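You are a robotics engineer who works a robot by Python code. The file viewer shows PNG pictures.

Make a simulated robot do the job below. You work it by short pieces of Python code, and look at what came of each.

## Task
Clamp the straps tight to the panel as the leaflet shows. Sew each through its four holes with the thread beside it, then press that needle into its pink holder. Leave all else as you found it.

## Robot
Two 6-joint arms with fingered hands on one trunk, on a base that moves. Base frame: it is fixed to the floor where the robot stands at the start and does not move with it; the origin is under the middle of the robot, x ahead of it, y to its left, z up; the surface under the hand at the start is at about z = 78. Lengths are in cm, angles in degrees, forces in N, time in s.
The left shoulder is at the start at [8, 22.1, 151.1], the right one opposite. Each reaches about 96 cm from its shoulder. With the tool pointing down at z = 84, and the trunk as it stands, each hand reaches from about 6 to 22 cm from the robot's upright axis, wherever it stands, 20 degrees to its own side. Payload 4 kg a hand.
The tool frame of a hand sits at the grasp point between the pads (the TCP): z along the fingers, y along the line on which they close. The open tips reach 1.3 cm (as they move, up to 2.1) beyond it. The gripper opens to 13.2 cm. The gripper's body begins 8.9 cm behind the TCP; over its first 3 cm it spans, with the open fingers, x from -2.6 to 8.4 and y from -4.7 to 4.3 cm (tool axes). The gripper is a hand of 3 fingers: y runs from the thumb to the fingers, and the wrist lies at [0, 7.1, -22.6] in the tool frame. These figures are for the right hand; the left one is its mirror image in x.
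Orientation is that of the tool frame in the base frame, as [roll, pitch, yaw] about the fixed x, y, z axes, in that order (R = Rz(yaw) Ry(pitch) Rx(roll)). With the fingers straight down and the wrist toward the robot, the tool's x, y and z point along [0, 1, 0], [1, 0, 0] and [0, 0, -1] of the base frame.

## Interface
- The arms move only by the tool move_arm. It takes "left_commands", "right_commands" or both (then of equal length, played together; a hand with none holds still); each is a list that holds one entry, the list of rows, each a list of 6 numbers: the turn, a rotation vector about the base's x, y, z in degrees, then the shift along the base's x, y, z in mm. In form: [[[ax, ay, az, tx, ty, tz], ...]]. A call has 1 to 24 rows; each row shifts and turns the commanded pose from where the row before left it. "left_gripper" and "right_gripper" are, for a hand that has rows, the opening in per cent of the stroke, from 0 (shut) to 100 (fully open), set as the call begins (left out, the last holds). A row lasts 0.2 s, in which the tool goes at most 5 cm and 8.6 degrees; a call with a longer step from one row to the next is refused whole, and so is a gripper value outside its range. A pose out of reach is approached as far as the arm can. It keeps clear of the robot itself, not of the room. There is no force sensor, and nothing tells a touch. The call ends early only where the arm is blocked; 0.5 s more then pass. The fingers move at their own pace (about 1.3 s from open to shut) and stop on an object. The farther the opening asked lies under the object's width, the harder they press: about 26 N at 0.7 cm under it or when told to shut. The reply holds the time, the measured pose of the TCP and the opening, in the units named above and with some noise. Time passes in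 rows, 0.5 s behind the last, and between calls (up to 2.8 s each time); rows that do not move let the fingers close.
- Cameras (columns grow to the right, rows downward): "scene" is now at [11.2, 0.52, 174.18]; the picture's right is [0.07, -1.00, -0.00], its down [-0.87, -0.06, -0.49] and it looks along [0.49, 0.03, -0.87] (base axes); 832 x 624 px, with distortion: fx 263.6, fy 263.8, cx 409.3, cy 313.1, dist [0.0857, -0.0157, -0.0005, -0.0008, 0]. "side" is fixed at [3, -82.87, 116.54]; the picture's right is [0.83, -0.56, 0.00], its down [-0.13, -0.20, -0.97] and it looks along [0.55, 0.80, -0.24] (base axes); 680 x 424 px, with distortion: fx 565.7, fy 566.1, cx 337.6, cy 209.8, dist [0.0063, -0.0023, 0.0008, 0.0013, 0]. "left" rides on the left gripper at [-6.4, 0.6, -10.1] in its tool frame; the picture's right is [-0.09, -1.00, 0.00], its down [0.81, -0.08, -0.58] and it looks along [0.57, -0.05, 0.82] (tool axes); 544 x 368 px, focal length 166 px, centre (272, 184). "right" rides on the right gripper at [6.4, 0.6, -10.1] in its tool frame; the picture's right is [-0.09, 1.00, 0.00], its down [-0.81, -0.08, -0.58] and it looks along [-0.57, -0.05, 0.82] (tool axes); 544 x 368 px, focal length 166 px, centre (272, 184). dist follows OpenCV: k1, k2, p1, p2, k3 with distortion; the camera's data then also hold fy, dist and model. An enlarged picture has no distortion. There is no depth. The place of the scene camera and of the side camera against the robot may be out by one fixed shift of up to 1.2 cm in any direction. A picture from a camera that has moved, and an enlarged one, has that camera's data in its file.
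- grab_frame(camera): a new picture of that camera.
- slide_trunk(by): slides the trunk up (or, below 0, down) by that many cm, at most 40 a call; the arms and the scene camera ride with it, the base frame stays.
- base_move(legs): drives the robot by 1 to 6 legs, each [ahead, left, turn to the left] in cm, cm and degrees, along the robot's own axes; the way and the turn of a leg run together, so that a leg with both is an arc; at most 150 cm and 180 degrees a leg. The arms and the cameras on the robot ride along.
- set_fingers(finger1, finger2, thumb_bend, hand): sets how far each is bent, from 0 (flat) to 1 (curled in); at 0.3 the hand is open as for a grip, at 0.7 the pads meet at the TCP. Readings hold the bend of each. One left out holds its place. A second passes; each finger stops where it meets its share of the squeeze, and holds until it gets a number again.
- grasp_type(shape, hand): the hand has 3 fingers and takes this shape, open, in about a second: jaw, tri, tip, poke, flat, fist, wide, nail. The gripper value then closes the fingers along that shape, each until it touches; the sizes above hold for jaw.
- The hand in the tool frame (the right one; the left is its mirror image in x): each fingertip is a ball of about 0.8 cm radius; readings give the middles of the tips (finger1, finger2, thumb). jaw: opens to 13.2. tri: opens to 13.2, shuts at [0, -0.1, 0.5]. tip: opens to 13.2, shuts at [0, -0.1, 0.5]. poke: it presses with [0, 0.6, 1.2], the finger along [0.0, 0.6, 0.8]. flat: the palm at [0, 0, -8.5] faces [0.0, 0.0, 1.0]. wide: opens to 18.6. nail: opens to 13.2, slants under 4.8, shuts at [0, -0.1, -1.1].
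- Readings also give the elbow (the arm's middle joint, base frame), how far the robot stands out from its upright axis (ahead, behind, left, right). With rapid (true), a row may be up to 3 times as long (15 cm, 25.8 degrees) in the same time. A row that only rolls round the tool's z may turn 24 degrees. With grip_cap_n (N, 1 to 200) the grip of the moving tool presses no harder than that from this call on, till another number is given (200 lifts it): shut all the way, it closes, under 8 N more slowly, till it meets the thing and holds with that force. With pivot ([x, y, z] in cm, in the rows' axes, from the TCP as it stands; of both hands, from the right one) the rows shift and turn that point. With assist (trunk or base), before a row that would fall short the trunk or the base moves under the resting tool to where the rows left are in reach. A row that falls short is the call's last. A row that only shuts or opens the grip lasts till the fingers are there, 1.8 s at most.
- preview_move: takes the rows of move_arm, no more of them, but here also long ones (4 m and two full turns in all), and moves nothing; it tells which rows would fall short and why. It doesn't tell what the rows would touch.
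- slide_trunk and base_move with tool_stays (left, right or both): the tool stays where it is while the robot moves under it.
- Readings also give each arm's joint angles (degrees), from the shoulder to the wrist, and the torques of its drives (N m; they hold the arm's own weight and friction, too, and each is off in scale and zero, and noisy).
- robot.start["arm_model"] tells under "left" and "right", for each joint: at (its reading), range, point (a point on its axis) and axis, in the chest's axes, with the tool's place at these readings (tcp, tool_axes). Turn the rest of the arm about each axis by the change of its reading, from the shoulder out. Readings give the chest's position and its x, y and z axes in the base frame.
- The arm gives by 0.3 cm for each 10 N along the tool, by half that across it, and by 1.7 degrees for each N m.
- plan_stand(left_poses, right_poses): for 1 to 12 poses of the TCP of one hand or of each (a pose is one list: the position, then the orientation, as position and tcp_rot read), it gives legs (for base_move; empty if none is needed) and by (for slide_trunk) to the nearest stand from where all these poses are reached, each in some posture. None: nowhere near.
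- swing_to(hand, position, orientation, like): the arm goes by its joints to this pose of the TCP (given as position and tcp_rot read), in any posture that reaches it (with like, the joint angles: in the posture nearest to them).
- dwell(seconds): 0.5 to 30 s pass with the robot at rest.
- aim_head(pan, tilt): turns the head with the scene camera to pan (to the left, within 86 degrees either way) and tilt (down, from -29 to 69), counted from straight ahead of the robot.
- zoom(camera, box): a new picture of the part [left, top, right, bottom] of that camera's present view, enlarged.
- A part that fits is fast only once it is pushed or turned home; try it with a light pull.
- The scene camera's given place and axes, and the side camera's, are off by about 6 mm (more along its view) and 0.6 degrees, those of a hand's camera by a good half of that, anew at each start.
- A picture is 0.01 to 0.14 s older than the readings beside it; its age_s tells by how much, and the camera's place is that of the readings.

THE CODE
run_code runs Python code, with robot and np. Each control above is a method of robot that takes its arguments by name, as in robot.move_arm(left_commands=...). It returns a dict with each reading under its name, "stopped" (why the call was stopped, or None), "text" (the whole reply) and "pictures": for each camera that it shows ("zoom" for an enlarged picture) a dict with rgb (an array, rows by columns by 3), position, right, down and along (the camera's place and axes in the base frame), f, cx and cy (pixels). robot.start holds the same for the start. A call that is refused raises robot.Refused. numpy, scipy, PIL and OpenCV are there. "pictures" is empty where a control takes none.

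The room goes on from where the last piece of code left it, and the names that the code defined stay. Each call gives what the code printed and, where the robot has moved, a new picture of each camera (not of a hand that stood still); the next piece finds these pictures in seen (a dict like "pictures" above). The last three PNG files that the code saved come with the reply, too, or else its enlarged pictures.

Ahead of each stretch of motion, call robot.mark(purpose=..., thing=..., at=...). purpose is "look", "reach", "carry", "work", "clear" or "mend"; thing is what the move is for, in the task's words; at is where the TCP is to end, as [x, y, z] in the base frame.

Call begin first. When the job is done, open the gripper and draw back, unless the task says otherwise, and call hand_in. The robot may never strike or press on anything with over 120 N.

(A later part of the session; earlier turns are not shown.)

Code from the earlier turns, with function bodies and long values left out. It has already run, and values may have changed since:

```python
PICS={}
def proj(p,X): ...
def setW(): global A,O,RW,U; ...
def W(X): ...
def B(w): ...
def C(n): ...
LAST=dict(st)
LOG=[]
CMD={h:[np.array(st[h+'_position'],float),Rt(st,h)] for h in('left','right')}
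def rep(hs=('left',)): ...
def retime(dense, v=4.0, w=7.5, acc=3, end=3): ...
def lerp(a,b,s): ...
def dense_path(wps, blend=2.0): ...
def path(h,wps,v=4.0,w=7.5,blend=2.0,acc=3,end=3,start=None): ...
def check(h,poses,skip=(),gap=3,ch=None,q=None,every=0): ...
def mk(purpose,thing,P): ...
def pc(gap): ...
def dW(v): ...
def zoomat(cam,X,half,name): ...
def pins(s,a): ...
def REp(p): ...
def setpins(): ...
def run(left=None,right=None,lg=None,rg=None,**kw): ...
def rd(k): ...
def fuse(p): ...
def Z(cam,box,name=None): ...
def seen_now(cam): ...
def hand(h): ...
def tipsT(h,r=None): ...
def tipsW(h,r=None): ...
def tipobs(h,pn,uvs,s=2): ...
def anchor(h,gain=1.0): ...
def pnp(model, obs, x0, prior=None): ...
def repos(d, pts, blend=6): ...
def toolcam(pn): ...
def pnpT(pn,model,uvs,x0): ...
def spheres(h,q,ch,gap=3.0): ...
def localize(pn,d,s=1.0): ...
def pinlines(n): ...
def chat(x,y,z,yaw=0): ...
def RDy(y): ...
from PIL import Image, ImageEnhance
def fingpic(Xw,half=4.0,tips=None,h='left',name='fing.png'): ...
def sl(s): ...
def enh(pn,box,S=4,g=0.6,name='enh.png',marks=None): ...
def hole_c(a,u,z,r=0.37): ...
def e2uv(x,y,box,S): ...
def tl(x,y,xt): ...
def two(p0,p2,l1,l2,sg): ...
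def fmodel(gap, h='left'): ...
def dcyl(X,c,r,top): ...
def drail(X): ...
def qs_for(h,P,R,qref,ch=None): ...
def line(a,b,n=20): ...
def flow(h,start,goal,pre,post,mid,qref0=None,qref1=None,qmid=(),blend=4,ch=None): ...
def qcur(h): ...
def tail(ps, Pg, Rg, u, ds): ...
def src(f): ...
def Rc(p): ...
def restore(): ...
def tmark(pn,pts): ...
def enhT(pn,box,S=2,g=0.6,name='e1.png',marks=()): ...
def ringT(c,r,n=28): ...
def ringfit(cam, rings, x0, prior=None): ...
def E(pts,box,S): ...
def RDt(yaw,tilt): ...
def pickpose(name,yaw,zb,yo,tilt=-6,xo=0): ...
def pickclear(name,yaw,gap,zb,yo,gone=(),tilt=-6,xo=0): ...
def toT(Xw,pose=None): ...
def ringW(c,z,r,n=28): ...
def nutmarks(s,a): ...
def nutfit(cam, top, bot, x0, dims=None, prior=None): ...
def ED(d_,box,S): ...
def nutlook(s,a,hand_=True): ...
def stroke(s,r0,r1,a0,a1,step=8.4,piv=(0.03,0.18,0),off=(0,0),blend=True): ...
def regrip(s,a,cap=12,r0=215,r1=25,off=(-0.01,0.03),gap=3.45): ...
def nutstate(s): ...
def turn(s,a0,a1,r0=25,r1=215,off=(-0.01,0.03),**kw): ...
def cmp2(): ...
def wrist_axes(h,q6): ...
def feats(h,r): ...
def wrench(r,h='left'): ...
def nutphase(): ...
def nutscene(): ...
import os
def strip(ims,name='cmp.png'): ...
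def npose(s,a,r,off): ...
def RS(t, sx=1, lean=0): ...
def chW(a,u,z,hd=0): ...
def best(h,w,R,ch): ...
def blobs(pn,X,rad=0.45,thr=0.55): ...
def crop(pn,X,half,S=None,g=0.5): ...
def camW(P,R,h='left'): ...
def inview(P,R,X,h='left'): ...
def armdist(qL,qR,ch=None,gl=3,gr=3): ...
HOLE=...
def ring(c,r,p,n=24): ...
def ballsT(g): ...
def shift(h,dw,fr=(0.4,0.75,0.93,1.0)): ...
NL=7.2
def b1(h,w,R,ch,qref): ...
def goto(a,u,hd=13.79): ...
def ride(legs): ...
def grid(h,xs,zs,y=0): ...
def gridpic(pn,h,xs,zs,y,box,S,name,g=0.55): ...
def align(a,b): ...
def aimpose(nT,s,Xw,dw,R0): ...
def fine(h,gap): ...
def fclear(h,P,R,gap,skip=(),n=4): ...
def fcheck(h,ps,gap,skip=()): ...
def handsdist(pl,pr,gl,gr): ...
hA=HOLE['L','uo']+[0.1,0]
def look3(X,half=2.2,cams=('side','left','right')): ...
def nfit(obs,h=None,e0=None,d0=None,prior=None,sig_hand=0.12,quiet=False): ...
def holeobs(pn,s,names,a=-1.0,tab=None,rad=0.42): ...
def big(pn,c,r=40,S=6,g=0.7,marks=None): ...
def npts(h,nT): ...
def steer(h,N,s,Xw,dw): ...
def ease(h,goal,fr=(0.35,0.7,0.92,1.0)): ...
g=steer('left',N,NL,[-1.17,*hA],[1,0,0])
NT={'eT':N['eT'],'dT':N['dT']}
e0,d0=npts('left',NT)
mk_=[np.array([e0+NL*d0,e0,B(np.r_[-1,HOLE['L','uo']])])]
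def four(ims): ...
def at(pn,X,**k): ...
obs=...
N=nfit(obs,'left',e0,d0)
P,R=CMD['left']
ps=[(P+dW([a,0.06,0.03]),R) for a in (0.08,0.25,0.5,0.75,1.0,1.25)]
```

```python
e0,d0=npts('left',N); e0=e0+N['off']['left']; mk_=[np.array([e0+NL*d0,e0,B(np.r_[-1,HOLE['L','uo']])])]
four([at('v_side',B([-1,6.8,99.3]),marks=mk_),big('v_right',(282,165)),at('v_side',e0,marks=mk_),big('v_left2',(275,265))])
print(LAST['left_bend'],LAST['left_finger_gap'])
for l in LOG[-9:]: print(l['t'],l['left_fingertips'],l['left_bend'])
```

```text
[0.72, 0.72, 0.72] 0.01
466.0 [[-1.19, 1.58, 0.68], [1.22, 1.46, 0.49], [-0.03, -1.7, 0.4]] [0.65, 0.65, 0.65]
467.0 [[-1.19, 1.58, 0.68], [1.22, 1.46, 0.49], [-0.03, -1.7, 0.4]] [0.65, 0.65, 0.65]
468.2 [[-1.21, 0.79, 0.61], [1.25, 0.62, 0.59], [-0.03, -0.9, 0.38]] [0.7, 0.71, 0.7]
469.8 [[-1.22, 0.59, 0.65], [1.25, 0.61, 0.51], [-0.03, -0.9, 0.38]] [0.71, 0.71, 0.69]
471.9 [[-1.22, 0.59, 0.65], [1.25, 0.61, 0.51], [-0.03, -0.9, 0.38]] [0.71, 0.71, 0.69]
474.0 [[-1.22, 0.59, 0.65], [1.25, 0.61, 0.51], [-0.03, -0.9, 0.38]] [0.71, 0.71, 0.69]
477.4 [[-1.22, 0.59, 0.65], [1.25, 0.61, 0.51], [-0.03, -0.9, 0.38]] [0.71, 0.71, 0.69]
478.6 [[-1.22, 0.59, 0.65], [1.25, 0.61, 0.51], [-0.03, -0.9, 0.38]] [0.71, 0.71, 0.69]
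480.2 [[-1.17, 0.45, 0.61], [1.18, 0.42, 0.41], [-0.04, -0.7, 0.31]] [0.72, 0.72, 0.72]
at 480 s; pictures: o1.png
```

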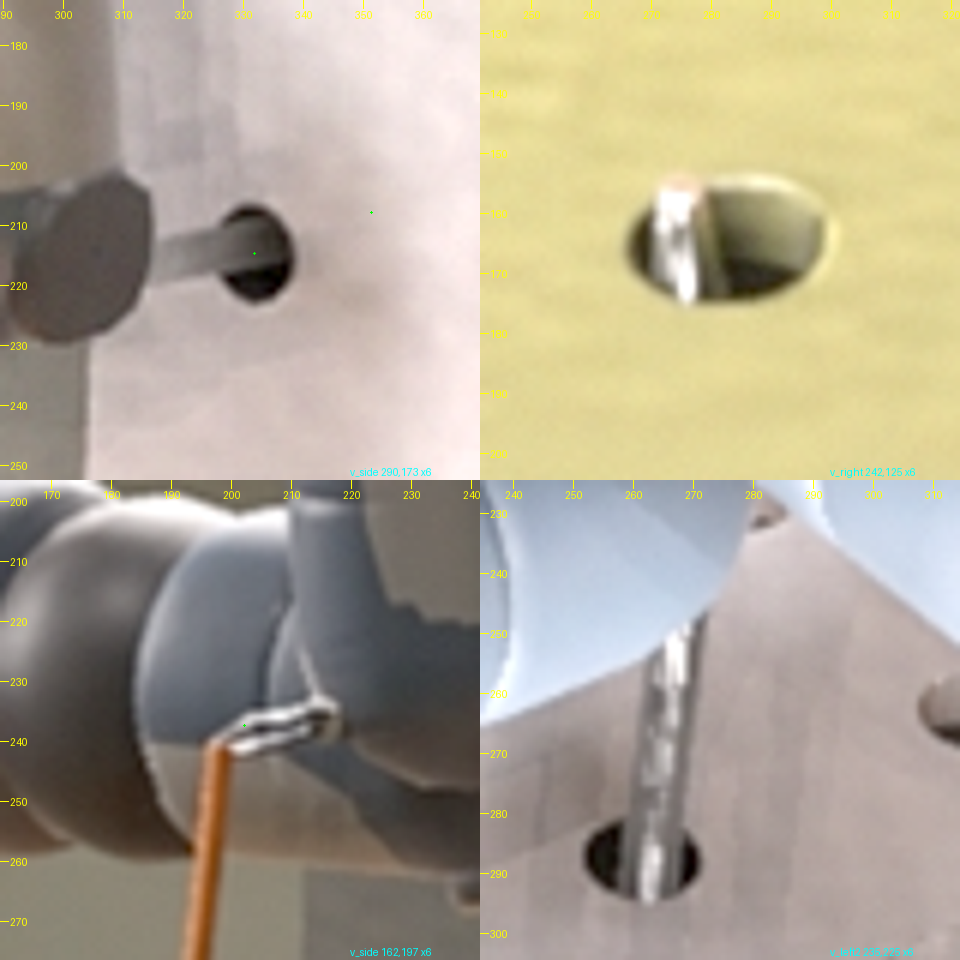

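```python
HB={('L',k):HOLE['L',k]+[-0.03,0] for k in('uo','ui','lo','li')}
obs=holeobs('v_side','L',('ui','lo','li'))+[('v_left2',np.r_[-1,HOLE['L','uo']],(261.5,287.5),0.7),('v_left2',np.r_[-1,HOLE['L','lo']],(317.5,263.5),1),('v_side','eye',(198,241),0.7),('v_left2','eye',(289,59)),('v_left2','sh',(286,98),1.5),('v_side','on',(317,216.5)),('v_side','on',(330,214)),('v_left2','on',(267,255)),('v_left2','on',(263.7,285))]
obs+=[('v_right',np.r_[-0.2,HB['L','uo']],(282.5,164.5),0.7),('v_right',np.r_[-0.2,HB['L','lo']],(304.5,102),1),('v_right','tip',(274.5,157))]
N=nfit(obs,'left',e0,d0)
```

```text
eye [-7.19  6.93 99.23] tip [ 0.01  6.8  99.32] dir [1.0, -0.017, 0.012] 
  offs L [-0.07  0.09  0.03] R [-0.05  0.08  0.06] side [-0.  0. -0.] scene [0. 0. 0.] 
  res [-0.5  0.5  0.6 -0.1  0.3  0.4  0.8  0.4 -0.9  0.4 -0.3  0.1  0.3 -0.  -0.6 -1.   0.5  0.8  0.  -0.1 -0.1  0.7 -0.2  0.1  0.2 -0.9] sd [0.02 0.03 0.02 0.   0.  ]
   left tool frame: eye [-2.64 -0.11  0.53] tip [ 4.55 -0.29  0.83] dir [0.999, -0.024, 0.041]
at 480 s; pictures: none, as the robot has not moved
```

```python
zoomat('scene',B([-4,7,99.3]),2,'v_scene')
Pm,Rm=hand('left'); print(W(Pm))
bT=np.array([[1.2,0.44,0.5],[-1.2,0.44,0.5],[0,-0.7,0.35]]); bl=Pm+bT@Rm.T
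nd=np.array([N['e']+s*N['d'] for s in np.linspace(0,NL,19)])
enh('v_side',[150,150,350,290],5,g=0.6,name='o1.png',marks=[ring(b,0.85,C('v_side')) for b in bl]+[nd])
c=proj(C('v_scene'),Pm).astype(int); enh('v_scene',[c[0]-120,c[1]-90,c[0]+120,c[1]+90],4,g=0.6,name='o2.png',marks=[ring(b,0.85,C('v_scene')) for b in bl]+[nd])
enh('v_left2',[170,40,390,310],4,g=0.6,name='o3.png',marks=[ring(b,0.85,C('v_left2')) for b in bl]+[nd-N['off']['left']]);
```

```text
[-4.5   7.21 99.74]
at 480 s; pictures: o1.png, o2.png, o3.png
```

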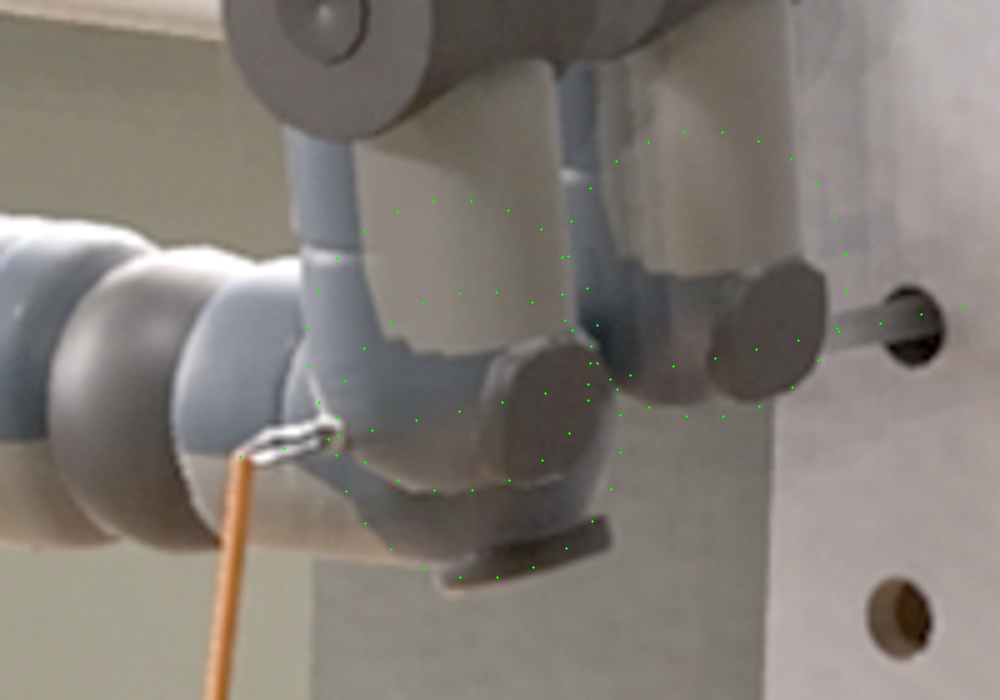

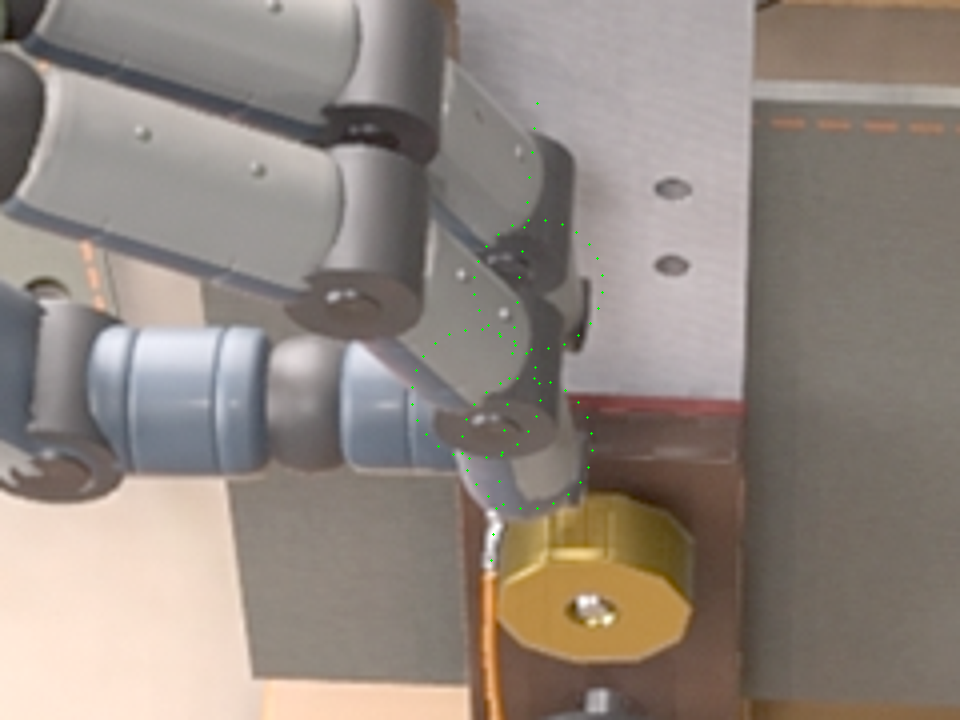

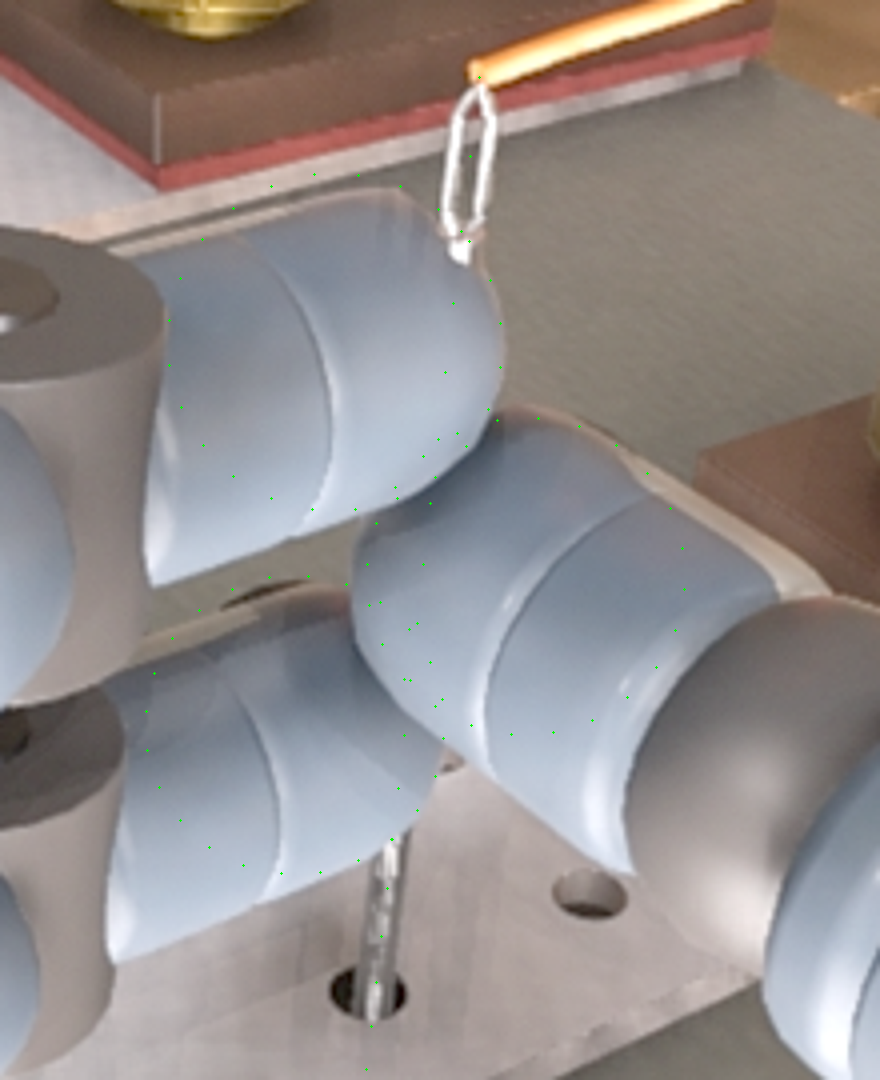

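```python
P,R=CMD['left']
ps=[(P+dW([a,0,-0.02]),R) for a in (0.2,0.55,0.9,1.1)]
run(left=ps); rep(); print(wrench(LAST),LAST['left_fingertips'])
look3([-0.5,6.8,99.3],cams=('side','right')); Z('left',[222,122,332,228],'v_left2')
```

```text
left t 481.3 W [-3.42  7.33 99.73] meas-cmd [ 0.01  0.12 -0.06] [-0.1  0.1  0. ] gap 0.01 q [  -1.   17.   92.   15. -105.  -85.]
(array([ 0.07, -0.02]), array([ 0.02,  0.02, -0.01])) [[-1.17, 0.45, 0.61], [1.18, 0.42, 0.41], [0.01, -0.59, 0.3]]
at 481 s; pictures: scene, left, side, v_side.png, v_right.png, v_left2.png
```

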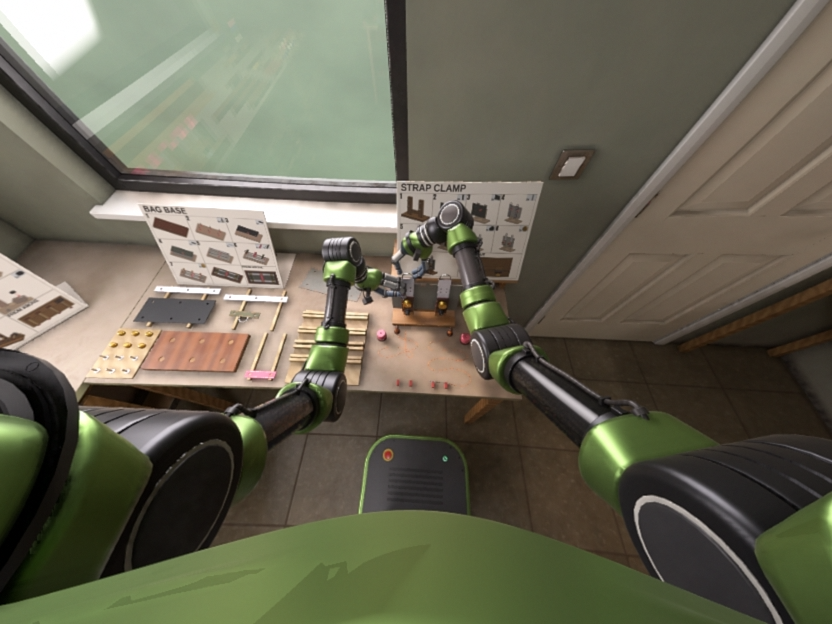

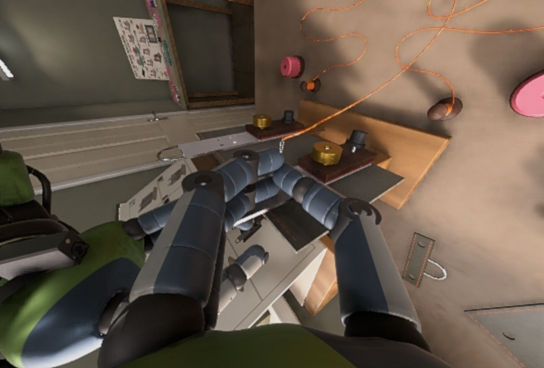

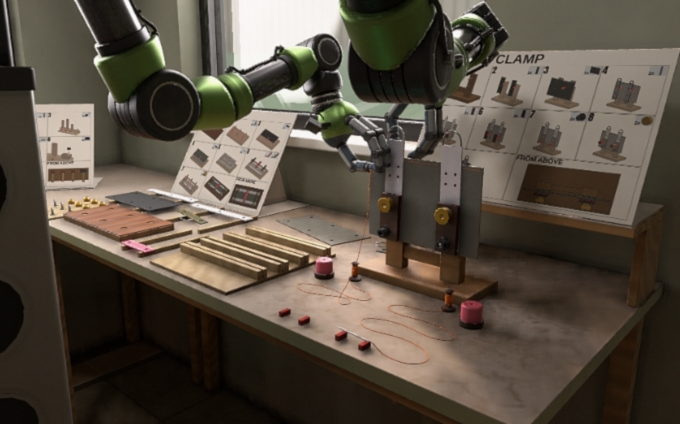

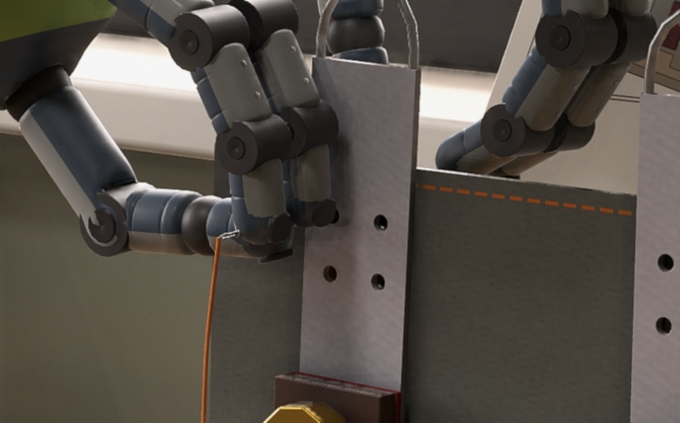

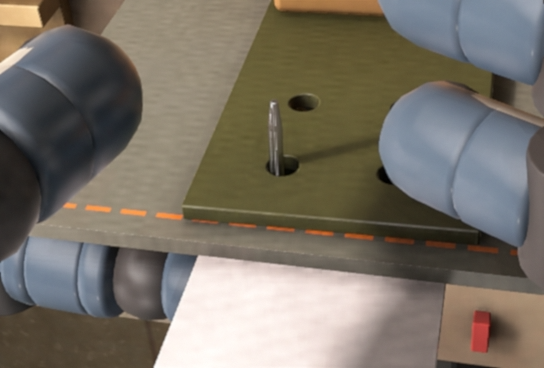

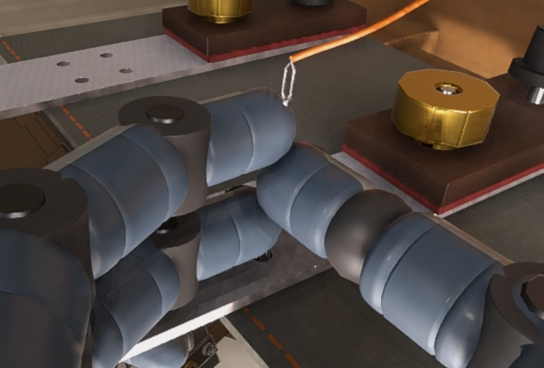

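```python
run(left=[tuple(CMD['left'])],lg=pc(2.2)); rep(); print(LAST['left_fingertips'])
look3([-0.5,6.8,99.3],cams=('side','right')); Z('left',[222,122,332,228],'v_left2')
```

```text
left t 482.5 W [-3.39  7.27 99.75] meas-cmd [ 0.04  0.06 -0.04] [-0.1 -0.   0.2] gap 2.15 q [  -1.   17.   92.   15. -105.  -85.]
[[-1.23, 1.86, 0.55], [1.16, 1.77, 0.52], [0.02, -1.86, 0.37]]
at 483 s; pictures: scene, left, side, v_side.png, v_right.png, v_left2.png
```

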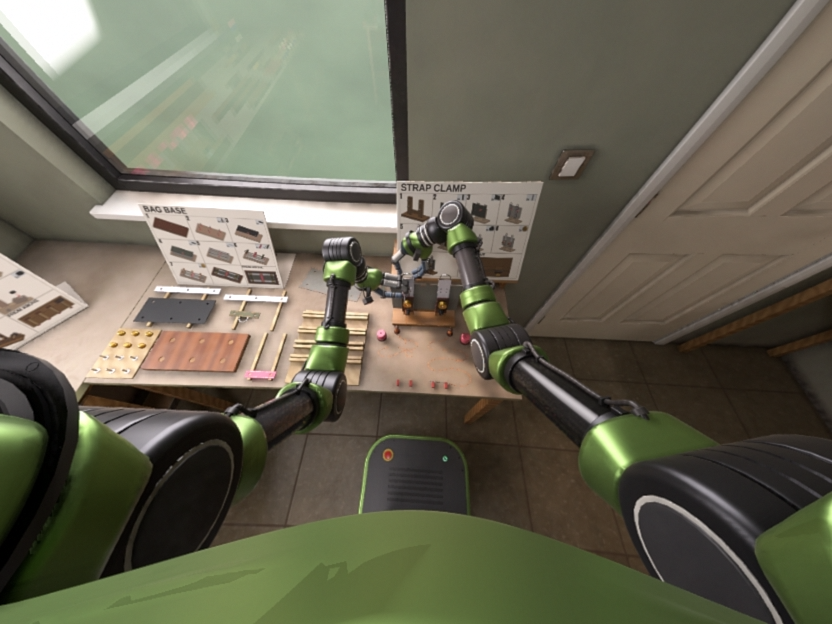

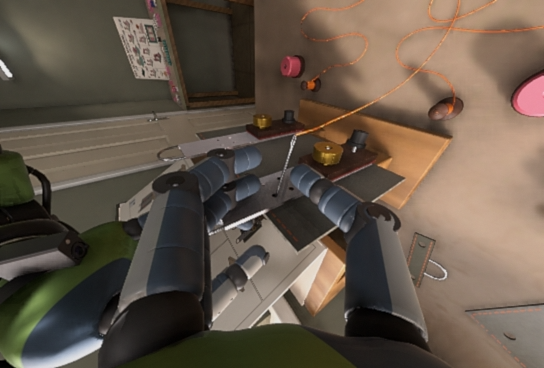

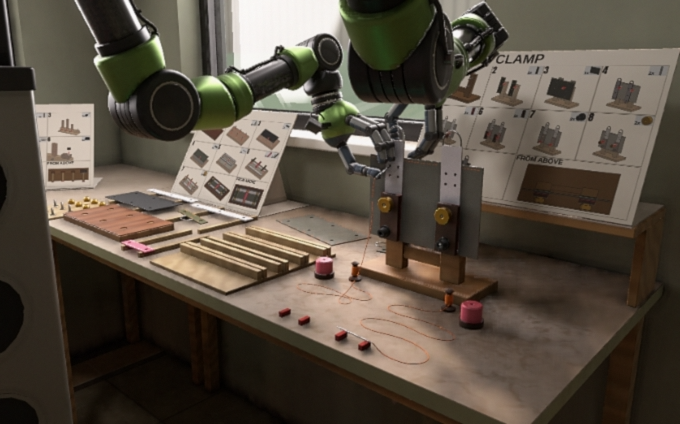

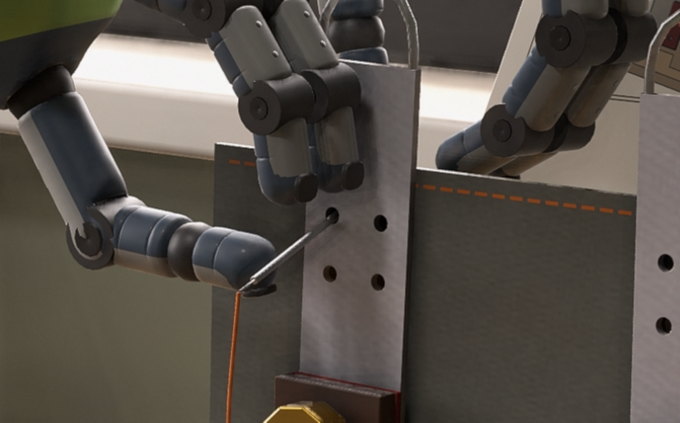

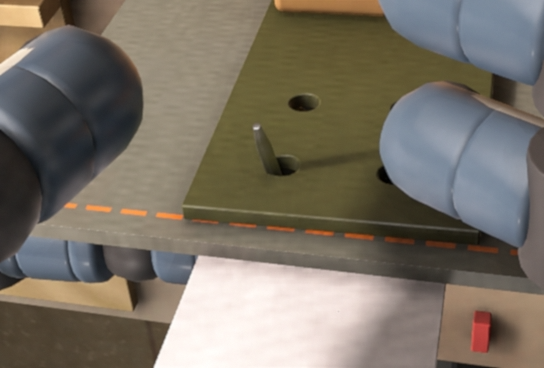

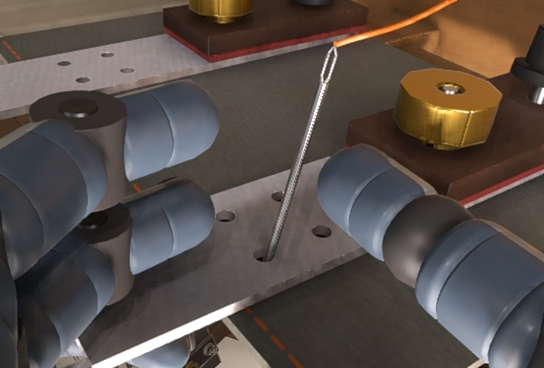

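```python
four([big('v_side',(245,285)),big('v_right',(268,145)),big('v_left2',(330,65)),big('v_left2',(275,240))])
obs=holeobs('v_side','L',('ui','lo','li'))+holeobs('v_left2','L',('lo','ui'),rad=0.33)+[('v_side','eye',(238,292),0.7),('v_left2','eye',(334.5,45)),('v_left2','sh',(325,82),1.5),('v_side','on',(320,226.5)),('v_left2','on',(272,252))]
obs+=[('v_right',np.r_[-0.2,HB['L','uo']],(282.5,164.5),0.7),('v_right',np.r_[-0.2,HB['L','lo']],(304.5,102),1),('v_right','tip',(256.5,127))]
N=nfit(obs,'left',N['e'],N['d'])
```

```text
eye [-5.91  6.37 97.59] tip [ 0.93  6.92 99.77] dir [0.95, 0.076, 0.303] 
  offs L [-0.03 -0.03 -0.03] R [-0.04  0.08  0.09] side [ 0.02 -0.04 -0.  ] scene [0. 0. 0.] 
  res [ 6.1 -0.6 -2.  -0.2 -1.7  0.1  0.7  4.   1.  -3.9 -1.   1.2 -0.2  0.3 -1.2 -0.3  0.7 -1.2  0.2  0.5 -0.1  0.2 -0.3 -0.8] sd [0.02 0.02 0.02 0.   0.01]
   left tool frame: eye [-2.57 -1.14  1.82] tip [4.39 0.03 0.38] dir [0.966, 0.163, -0.2]
at 484 s; pictures: o1.png
```

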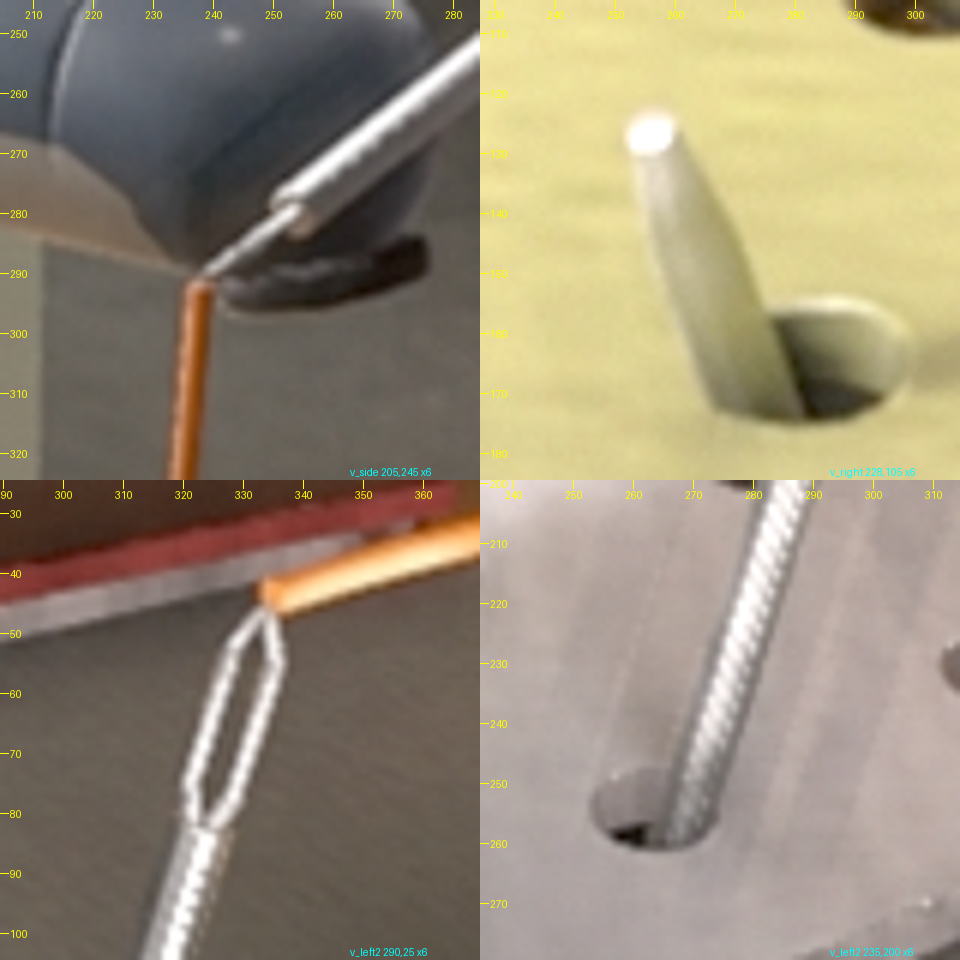

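```python
Z('right',PICS['v_right']['box'],'w_right'); Z('left',[222,122,332,228],'w_left2')
four([big('v_right',(268,145)),big('w_right',(268,145)),big('v_left2',(330,65)),big('w_left2',(330,65))]); os.remove('w_right.png'); os.remove('w_left2.png')
```

```text
at 484 s; pictures: o1.png
```

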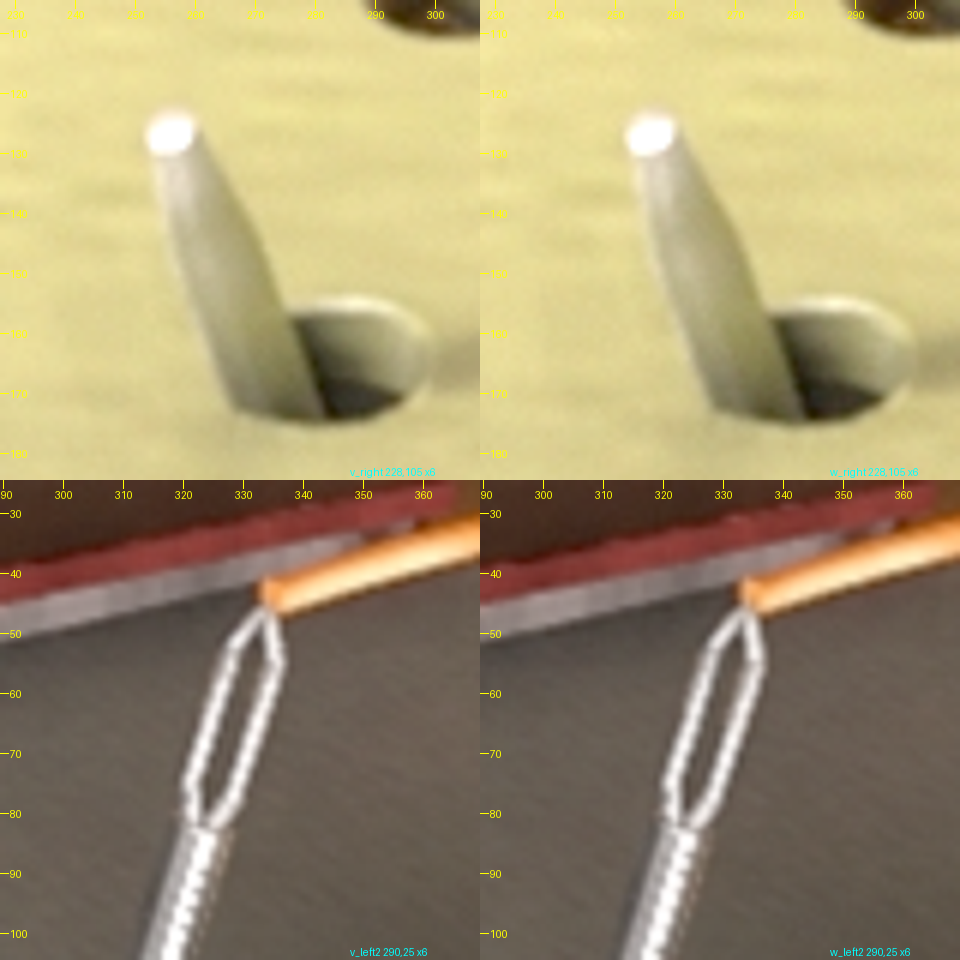

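```python
obs=[('v_left2',np.r_[-1,HOLE['L','uo']],(263.5,254.7),0.7),('v_left2',np.r_[-1,HOLE['L','lo']],(321,231.5),1),('v_left2',np.r_[-1,HOLE['L','ui']],(225,216),1),('v_side','eye',(238,291.5),0.7),('v_left2','eye',(334.5,45)),('v_left2','sh',(324,82),1.5),('v_side','sh',(254,280),1),('v_side','on',(320,226.5)),('v_left2','on',(271.5,252))]
obs+=[('v_right',np.r_[-0.2,HB['L','uo']],(282.5,164.5),0.7),('v_right',np.r_[-0.2,HB['L','lo']],(304.5,102),1),('v_right','tip',(256,127))]
N=nfit(obs,'left',N['e'],N['d'])
def pushplan(h,N,s_end,gap,inner,Hc,a_end,R=None,lift=0.1,back=0.35):
    """push the needle's end (s_end=0: eye, NL: tip) with the inner fingertip; Hc = hole centre (W); a_end = where the end is to stop"""
    P0,R0=CMD[h]; Pa=hand(h)[0]+N['off'][h]; dcmd=P0-Pa; R=R0 if R is None else R
    ball=np.array([inner*1.2,gap/2+0.74,0.5]); Ew=W(N['e']+s_end*N['d']); sg=np.sign(Hc[0]-Ew[0]); rb=0.85
    pose=lambda Xw:(B(Xw+np.array([-sg*rb,0,lift]))-R@ball+dcmd,R)
    ax=(Hc-Ew)/abs(Hc[0]-Ew[0])
    st=pose(Ew-ax*back)
    out0=P0+A*((st[0]-P0)@A-sg*0.25)
    pts=[]
    L0=abs(Hc[0]-Ew[0]); L1=abs(Hc[0]-a_end)
    for L in np.linspace(L0,L1,25):
        k=np.interp(L,[L1,3.3,L0],[0,0.85,1]) if L0>3.4 else np.interp(L,[L1,L0],[0,1])
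        pts.append(pose(Hc+np.array([-sg*L,0,0])+(Ew-Hc)*np.array([0,1,1])*L/L0*k))
    return (out0,R0),st,pts
Hc=np.array([-0.6,6.83,99.27])
o,st,pts=pushplan('left',N,0,2.2,+1,Hc,-2.7)
ps1=path('left',[o,st],v=2.2,w=8,blend=0.8,acc=2,end=3); ps2=retime([st]+pts,v=0.7,acc=2,end=3)
print([W(p[0]) for p in ps1]); print([W(p[0]) for p in ps2])
fcheck('left',ps1+ps2,2.2)
def needleclear(h,ps,gap,N):
    X,r,t=fine(h,gap); nd=np.array([N['e']+s*N['d'] for s in np.linspace(0,NL,37)]); out=[]; dc=hand(h)[0]+N['off'][h]-CMD[h][0]
    for P,R in ps:
        D=np.linalg.norm((P+dc+X@R.T)[:,None]-nd[None],axis=2)-r[:,None]-0.13; i,j=np.unravel_index(D.argmin(),D.shape); out.append((round(float(D[i,j]),2),t[i]))
    return out
dd=dense_path([tuple(CMD['left']),o,st],0.8); print(needleclear('left',dd[::max(1,len(dd)//20)],2.2,N))
check('left',ps1+ps2,gap=2.2);
```

```text
eye [-5.9   6.45 97.61] tip [ 0.95  6.93 99.79] dir [0.95, 0.067, 0.304] 
  offs L [-0.02  0.04 -0.  ] R [-0.03  0.08  0.09] side [-0.02  0.02 -0.01] scene [0. 0. 0.] 
  res [ 0.6  0.4 -0.1  0.2  0.9  0.3  0.4  0.3  0.4 -0.  -0.4 -0.6 -1.3  0.1  0.2 -1.8  0.3  0.6 -0.   0.2 -0.5 -0.9] sd [0.03 0.03 0.03 0.   0.01]
   left tool frame: eye [-2.57 -1.15  1.82] tip [4.39 0.07 0.43] dir [0.967, 0.169, -0.193]
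[array([-4.34,  7.21, 99.79]), array([-6.16,  7.21, 99.79]), array([-7.98,  7.22, 99.74]), array([-8.35,  7.49, 98.15]), array([-8.26,  7.7 , 96.96]), array([-8.22,  7.8 , 96.36])]
[array([-7.92,  7.82, 96.45]), array([-7.35,  7.88, 96.69]), array([-6.78,  7.93, 96.92]), array([-6.2 ,  7.98, 97.14]), array([-5.68,  8.05, 97.44]), array([-5.2 ,  8.14, 97.82]), array([-4.85,  8.19, 98.04]), array([-4.67,  8.21, 98.13])]
  fine left [(1.1, 'sL', 'hub', 0), (1.6, 'pan', 'fing', 0), (1.9, 'gL', 'fing', 0), (2.0, 'nutL', 'thumb', 10), (2.5, 'redL', 'thumb', 12)]
[(0.56, 'thumb'), (0.55, 'thumb'), (0.54, 'thumb'), (0.55, 'thumb'), (0.56, 'thumb'), (0.58, 'thumb'), (0.61, 'thumb'), (0.64, 'thumb'), (0.68, 'thumb'), (0.77, 'thumb'), (0.92, 'thumb'), (1.12, 'thumb'), (1.35, 'thumb'), (1.49, 'thumb'), (1.61, 'thumb'), (1.71, 'thumb'), (1.8, 'thumb'), (1.88, 'thumb'), (1.94, 'thumb'), (1.99, 'thumb'), (2.03, 'thumb'), (1.88, 'fing'), (1.68, 'fing'), (1.48, 'fing'), (1.29, 'fing'), (1.1, 'fing'), (0.92, 'fing'), (0.75, 'fing'), (0.6, 'fing'), (0.46, 'fing'), (0.35, 'fing'), (0.27, 'fing'), (0.22, 'fing')]
left 14 rows; ikerr 0.0 joint margin (np.float64(8.3), 2, array([  -1.,   11.,  100.,   16., -107.,  -84.])) max step 4 end q [   0.   15.   91.   15. -103.  -87.] 
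   clear [(1.2, 'sL', 'tip', 0), (1.6, 'pan', 'tip', 0), (1.9, 'gL', 'tip', 0), (2.0, 'nutL', 'tip', 10)]
at 484 s; pictures: none, as the robot has not moved
```

```python
mk('work','left needle through hole 1',ps2[-1][0])
run(left=ps1); rep()
look3([-4,6.8,98.3],cams=('side',)); Z('left',[222,122,332,228],'v_left2')
```

```text
left t 485.2 W [-8.26  7.85 96.33] meas-cmd [-0.04  0.05 -0.03] [-0.1 -0.   0. ] gap 2.18 q [  -0.    9.   97.   15. -102.  -86.]
at 485 s; pictures: scene, left, side, v_side.png, v_left2.png
```

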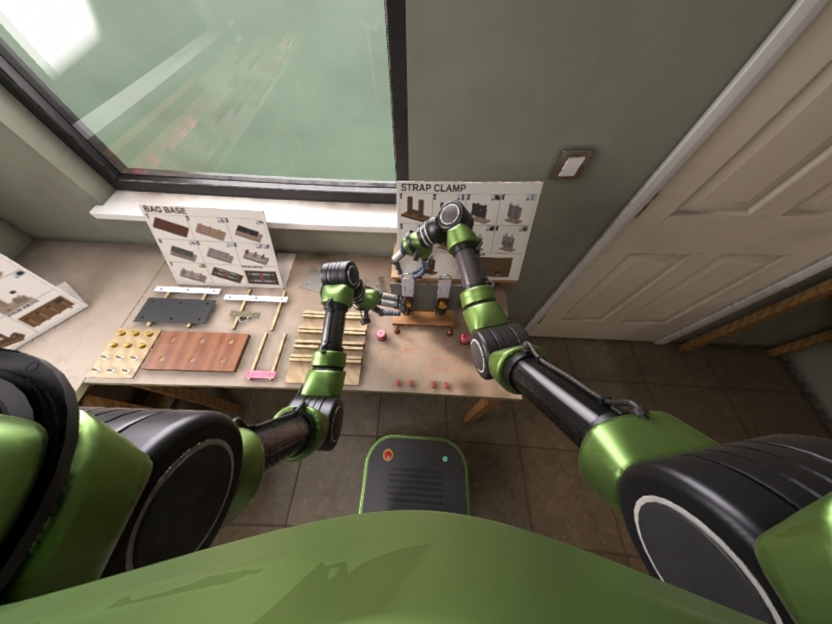

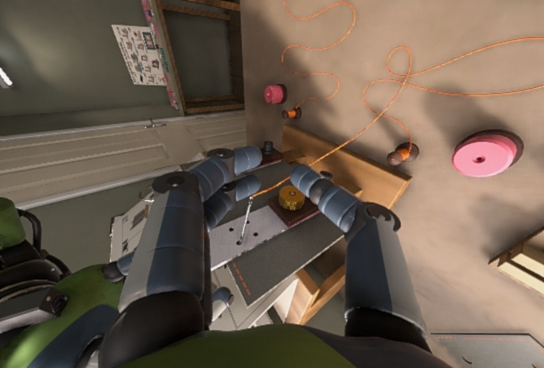

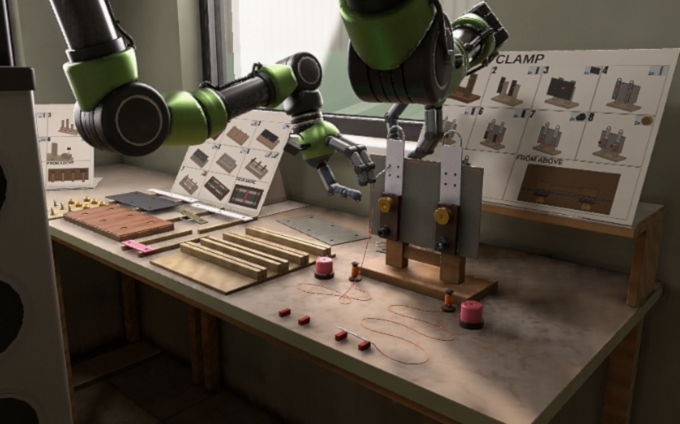

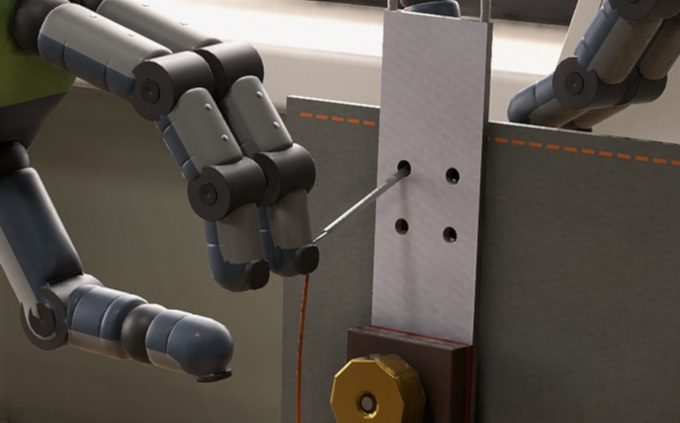

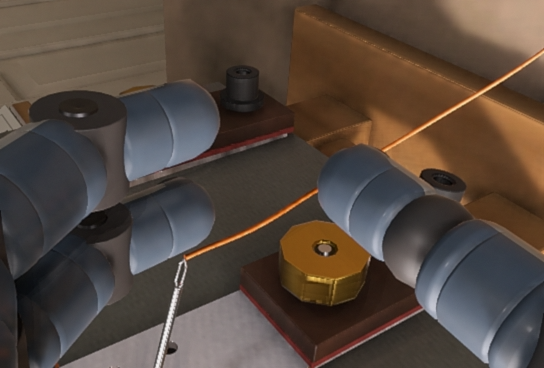

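```python
run(left=ps2); rep(); print(wrench(LAST))
look3([-1.5,6.8,99.3],cams=('side',)); Z('left',[200,140,310,246],'v_left2'); Z('right',[222,112,332,218],'v_right')
```

```text
left t 487.2 W [-4.69  8.18 98.03] meas-cmd [-0.02 -0.03 -0.1 ] [-0.1  0.1 -0.1] gap 2.18 q [   0.   15.   92.   15. -103.  -86.]
(array([-0.41, -0.12]), array([ 0.03, -0.09, -0.14]))
at 488 s; pictures: scene, left, side, v_side.png, v_left2.png, v_right.png
```

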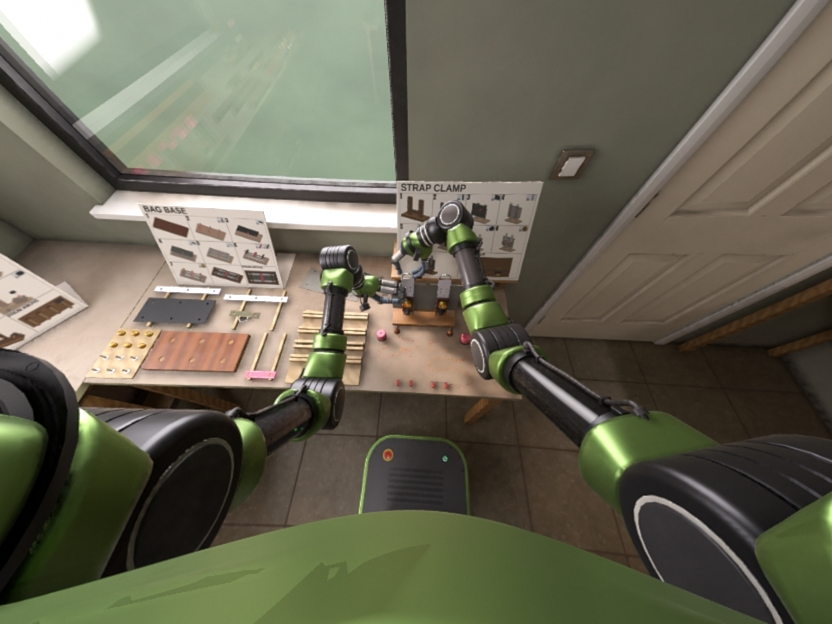

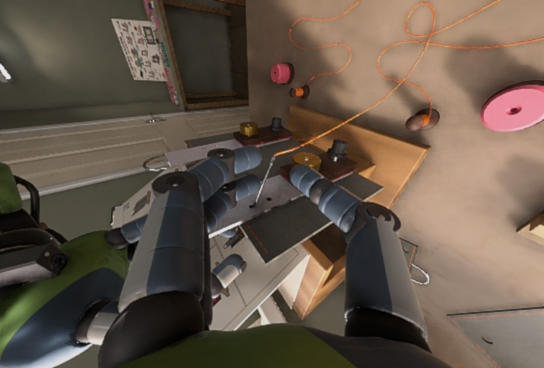

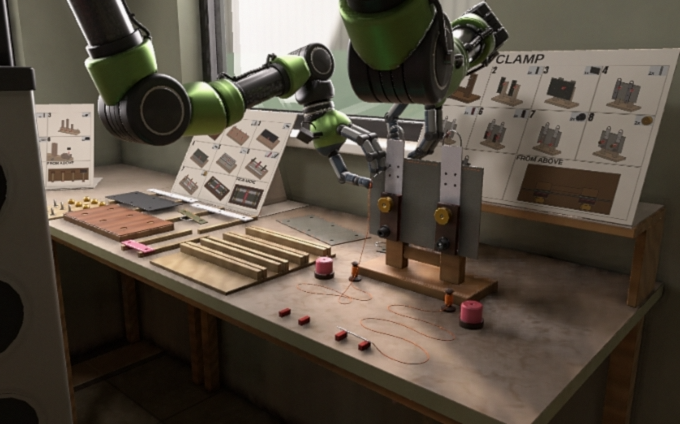

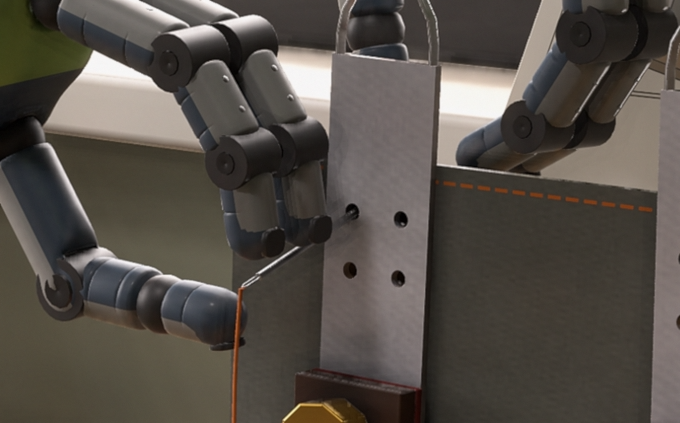

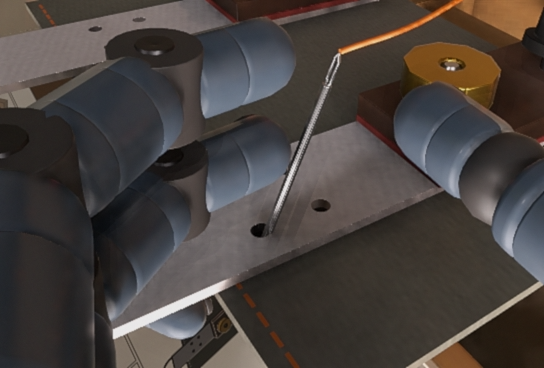

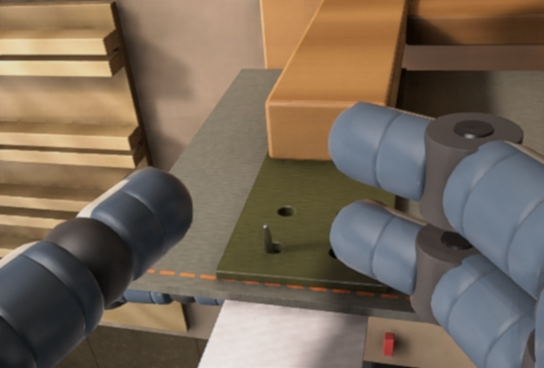

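```python
look3([-0.2,6.8,99.3],1.0,cams=('right',)); zoomat('left',B([-1.5,6.8,99]),1,'w_left')
four([big('v_side',(255,280)),big('v_right',(272,175)),big('v_left2',(335,70)),big('w_left',(265,200),r=60,S=4)]); os.remove('v_right.png')
```

```text
at 491 s; pictures: w_left.png, o1.png
```

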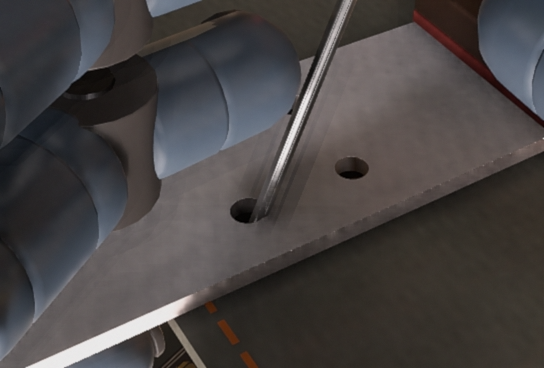

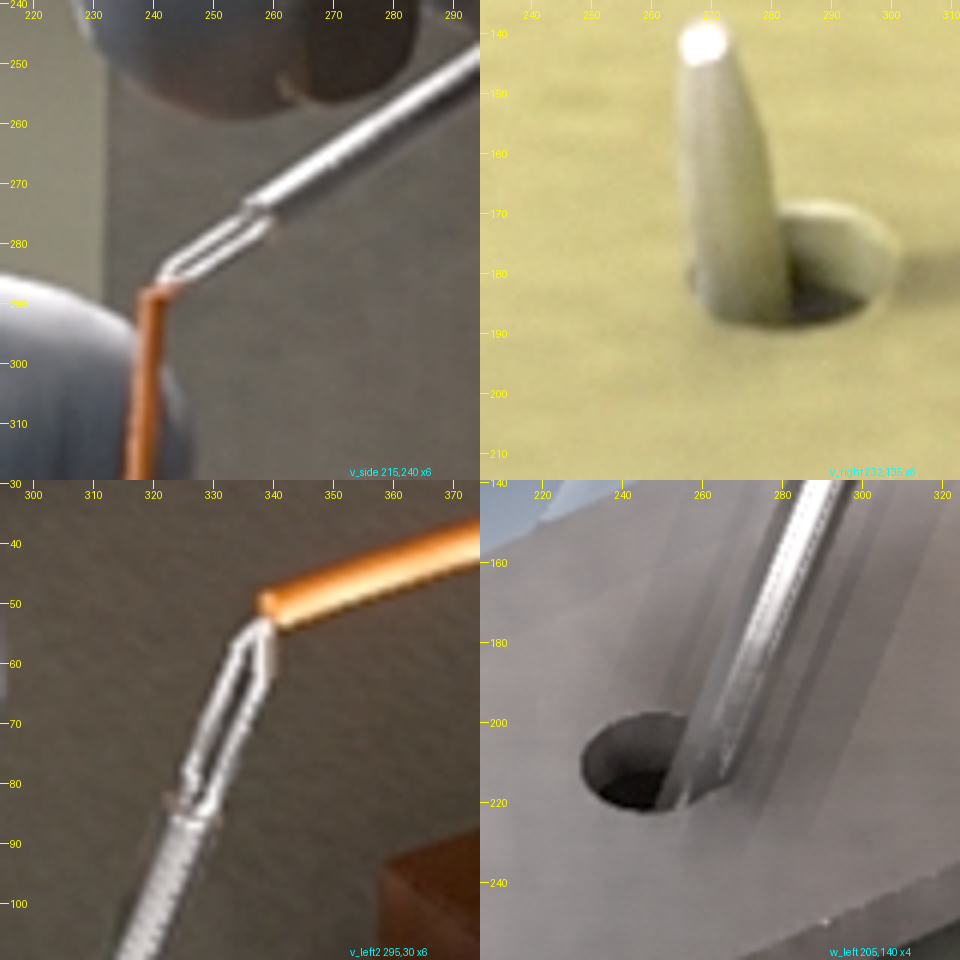

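```python
look3([-1.5,6.8,99.3],cams=('side',)); Z('left',[200,140,310,246],'v_left2')
obs=[('w_left',np.r_[-1,HOLE['L','uo']],(246.5,210),1),('w_left',np.r_[-1,HOLE['L','lo']],(351,168),1),('v_side','eye',(240.5,288),0.7),('v_left2','eye',(339,51)),('v_left2','sh',(326,85),1.5),('v_side','sh',(257.5,275.5),1),('v_side','on',(290,251.5)),('w_left','on',(260,210)),('w_left','on',(289,142))]
obs+=[('v_right',np.r_[-0.2,HB['L','uo']],(284,178.5),0.7),('v_right','tip',(268.5,141.5))]
N=nfit(obs,'left',N['e'],N['d'])
for a in(-1,-0.2): print(a,W(N['e']+N['d']*((a-W(N['e'])[0])/(N['d']@A))))
four([big('v_side',(255,280)),big('v_side',(340,220)),big('v_left2',(335,70)),big('v_left2',(270,215))]); os.remove('v_side.png'); os.remove('v_left2.png')
```

```text
eye [-5.78  7.2  97.5 ] tip [ 1.    6.73 99.87] dir [0.942, -0.065, 0.329] 
  offs L [ 0.05  0.04 -0.08] R [-0.04  0.08  0.09] side [-0.01  0.   -0.03] scene [0. 0. 0.] 
  res [ 1.3  0.5 -0.3 -0.  -0.6 -0.6  0.5  0.7  0.4 -0.8 -0.3  0.4 -1.5  0.1 -1.5  0.4  0.5 -0.6 -0.5] sd [0.03 0.03 0.03 0.   0.01]
   left tool frame: eye [-1.19  0.23  1.1 ] tip [5.72 2.13 0.36] dir [0.959, 0.264, -0.103]
-1 [-1.    6.87 99.17]
-0.2 [-0.2   6.81 99.45]
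at 492 s; pictures: o1.png
```

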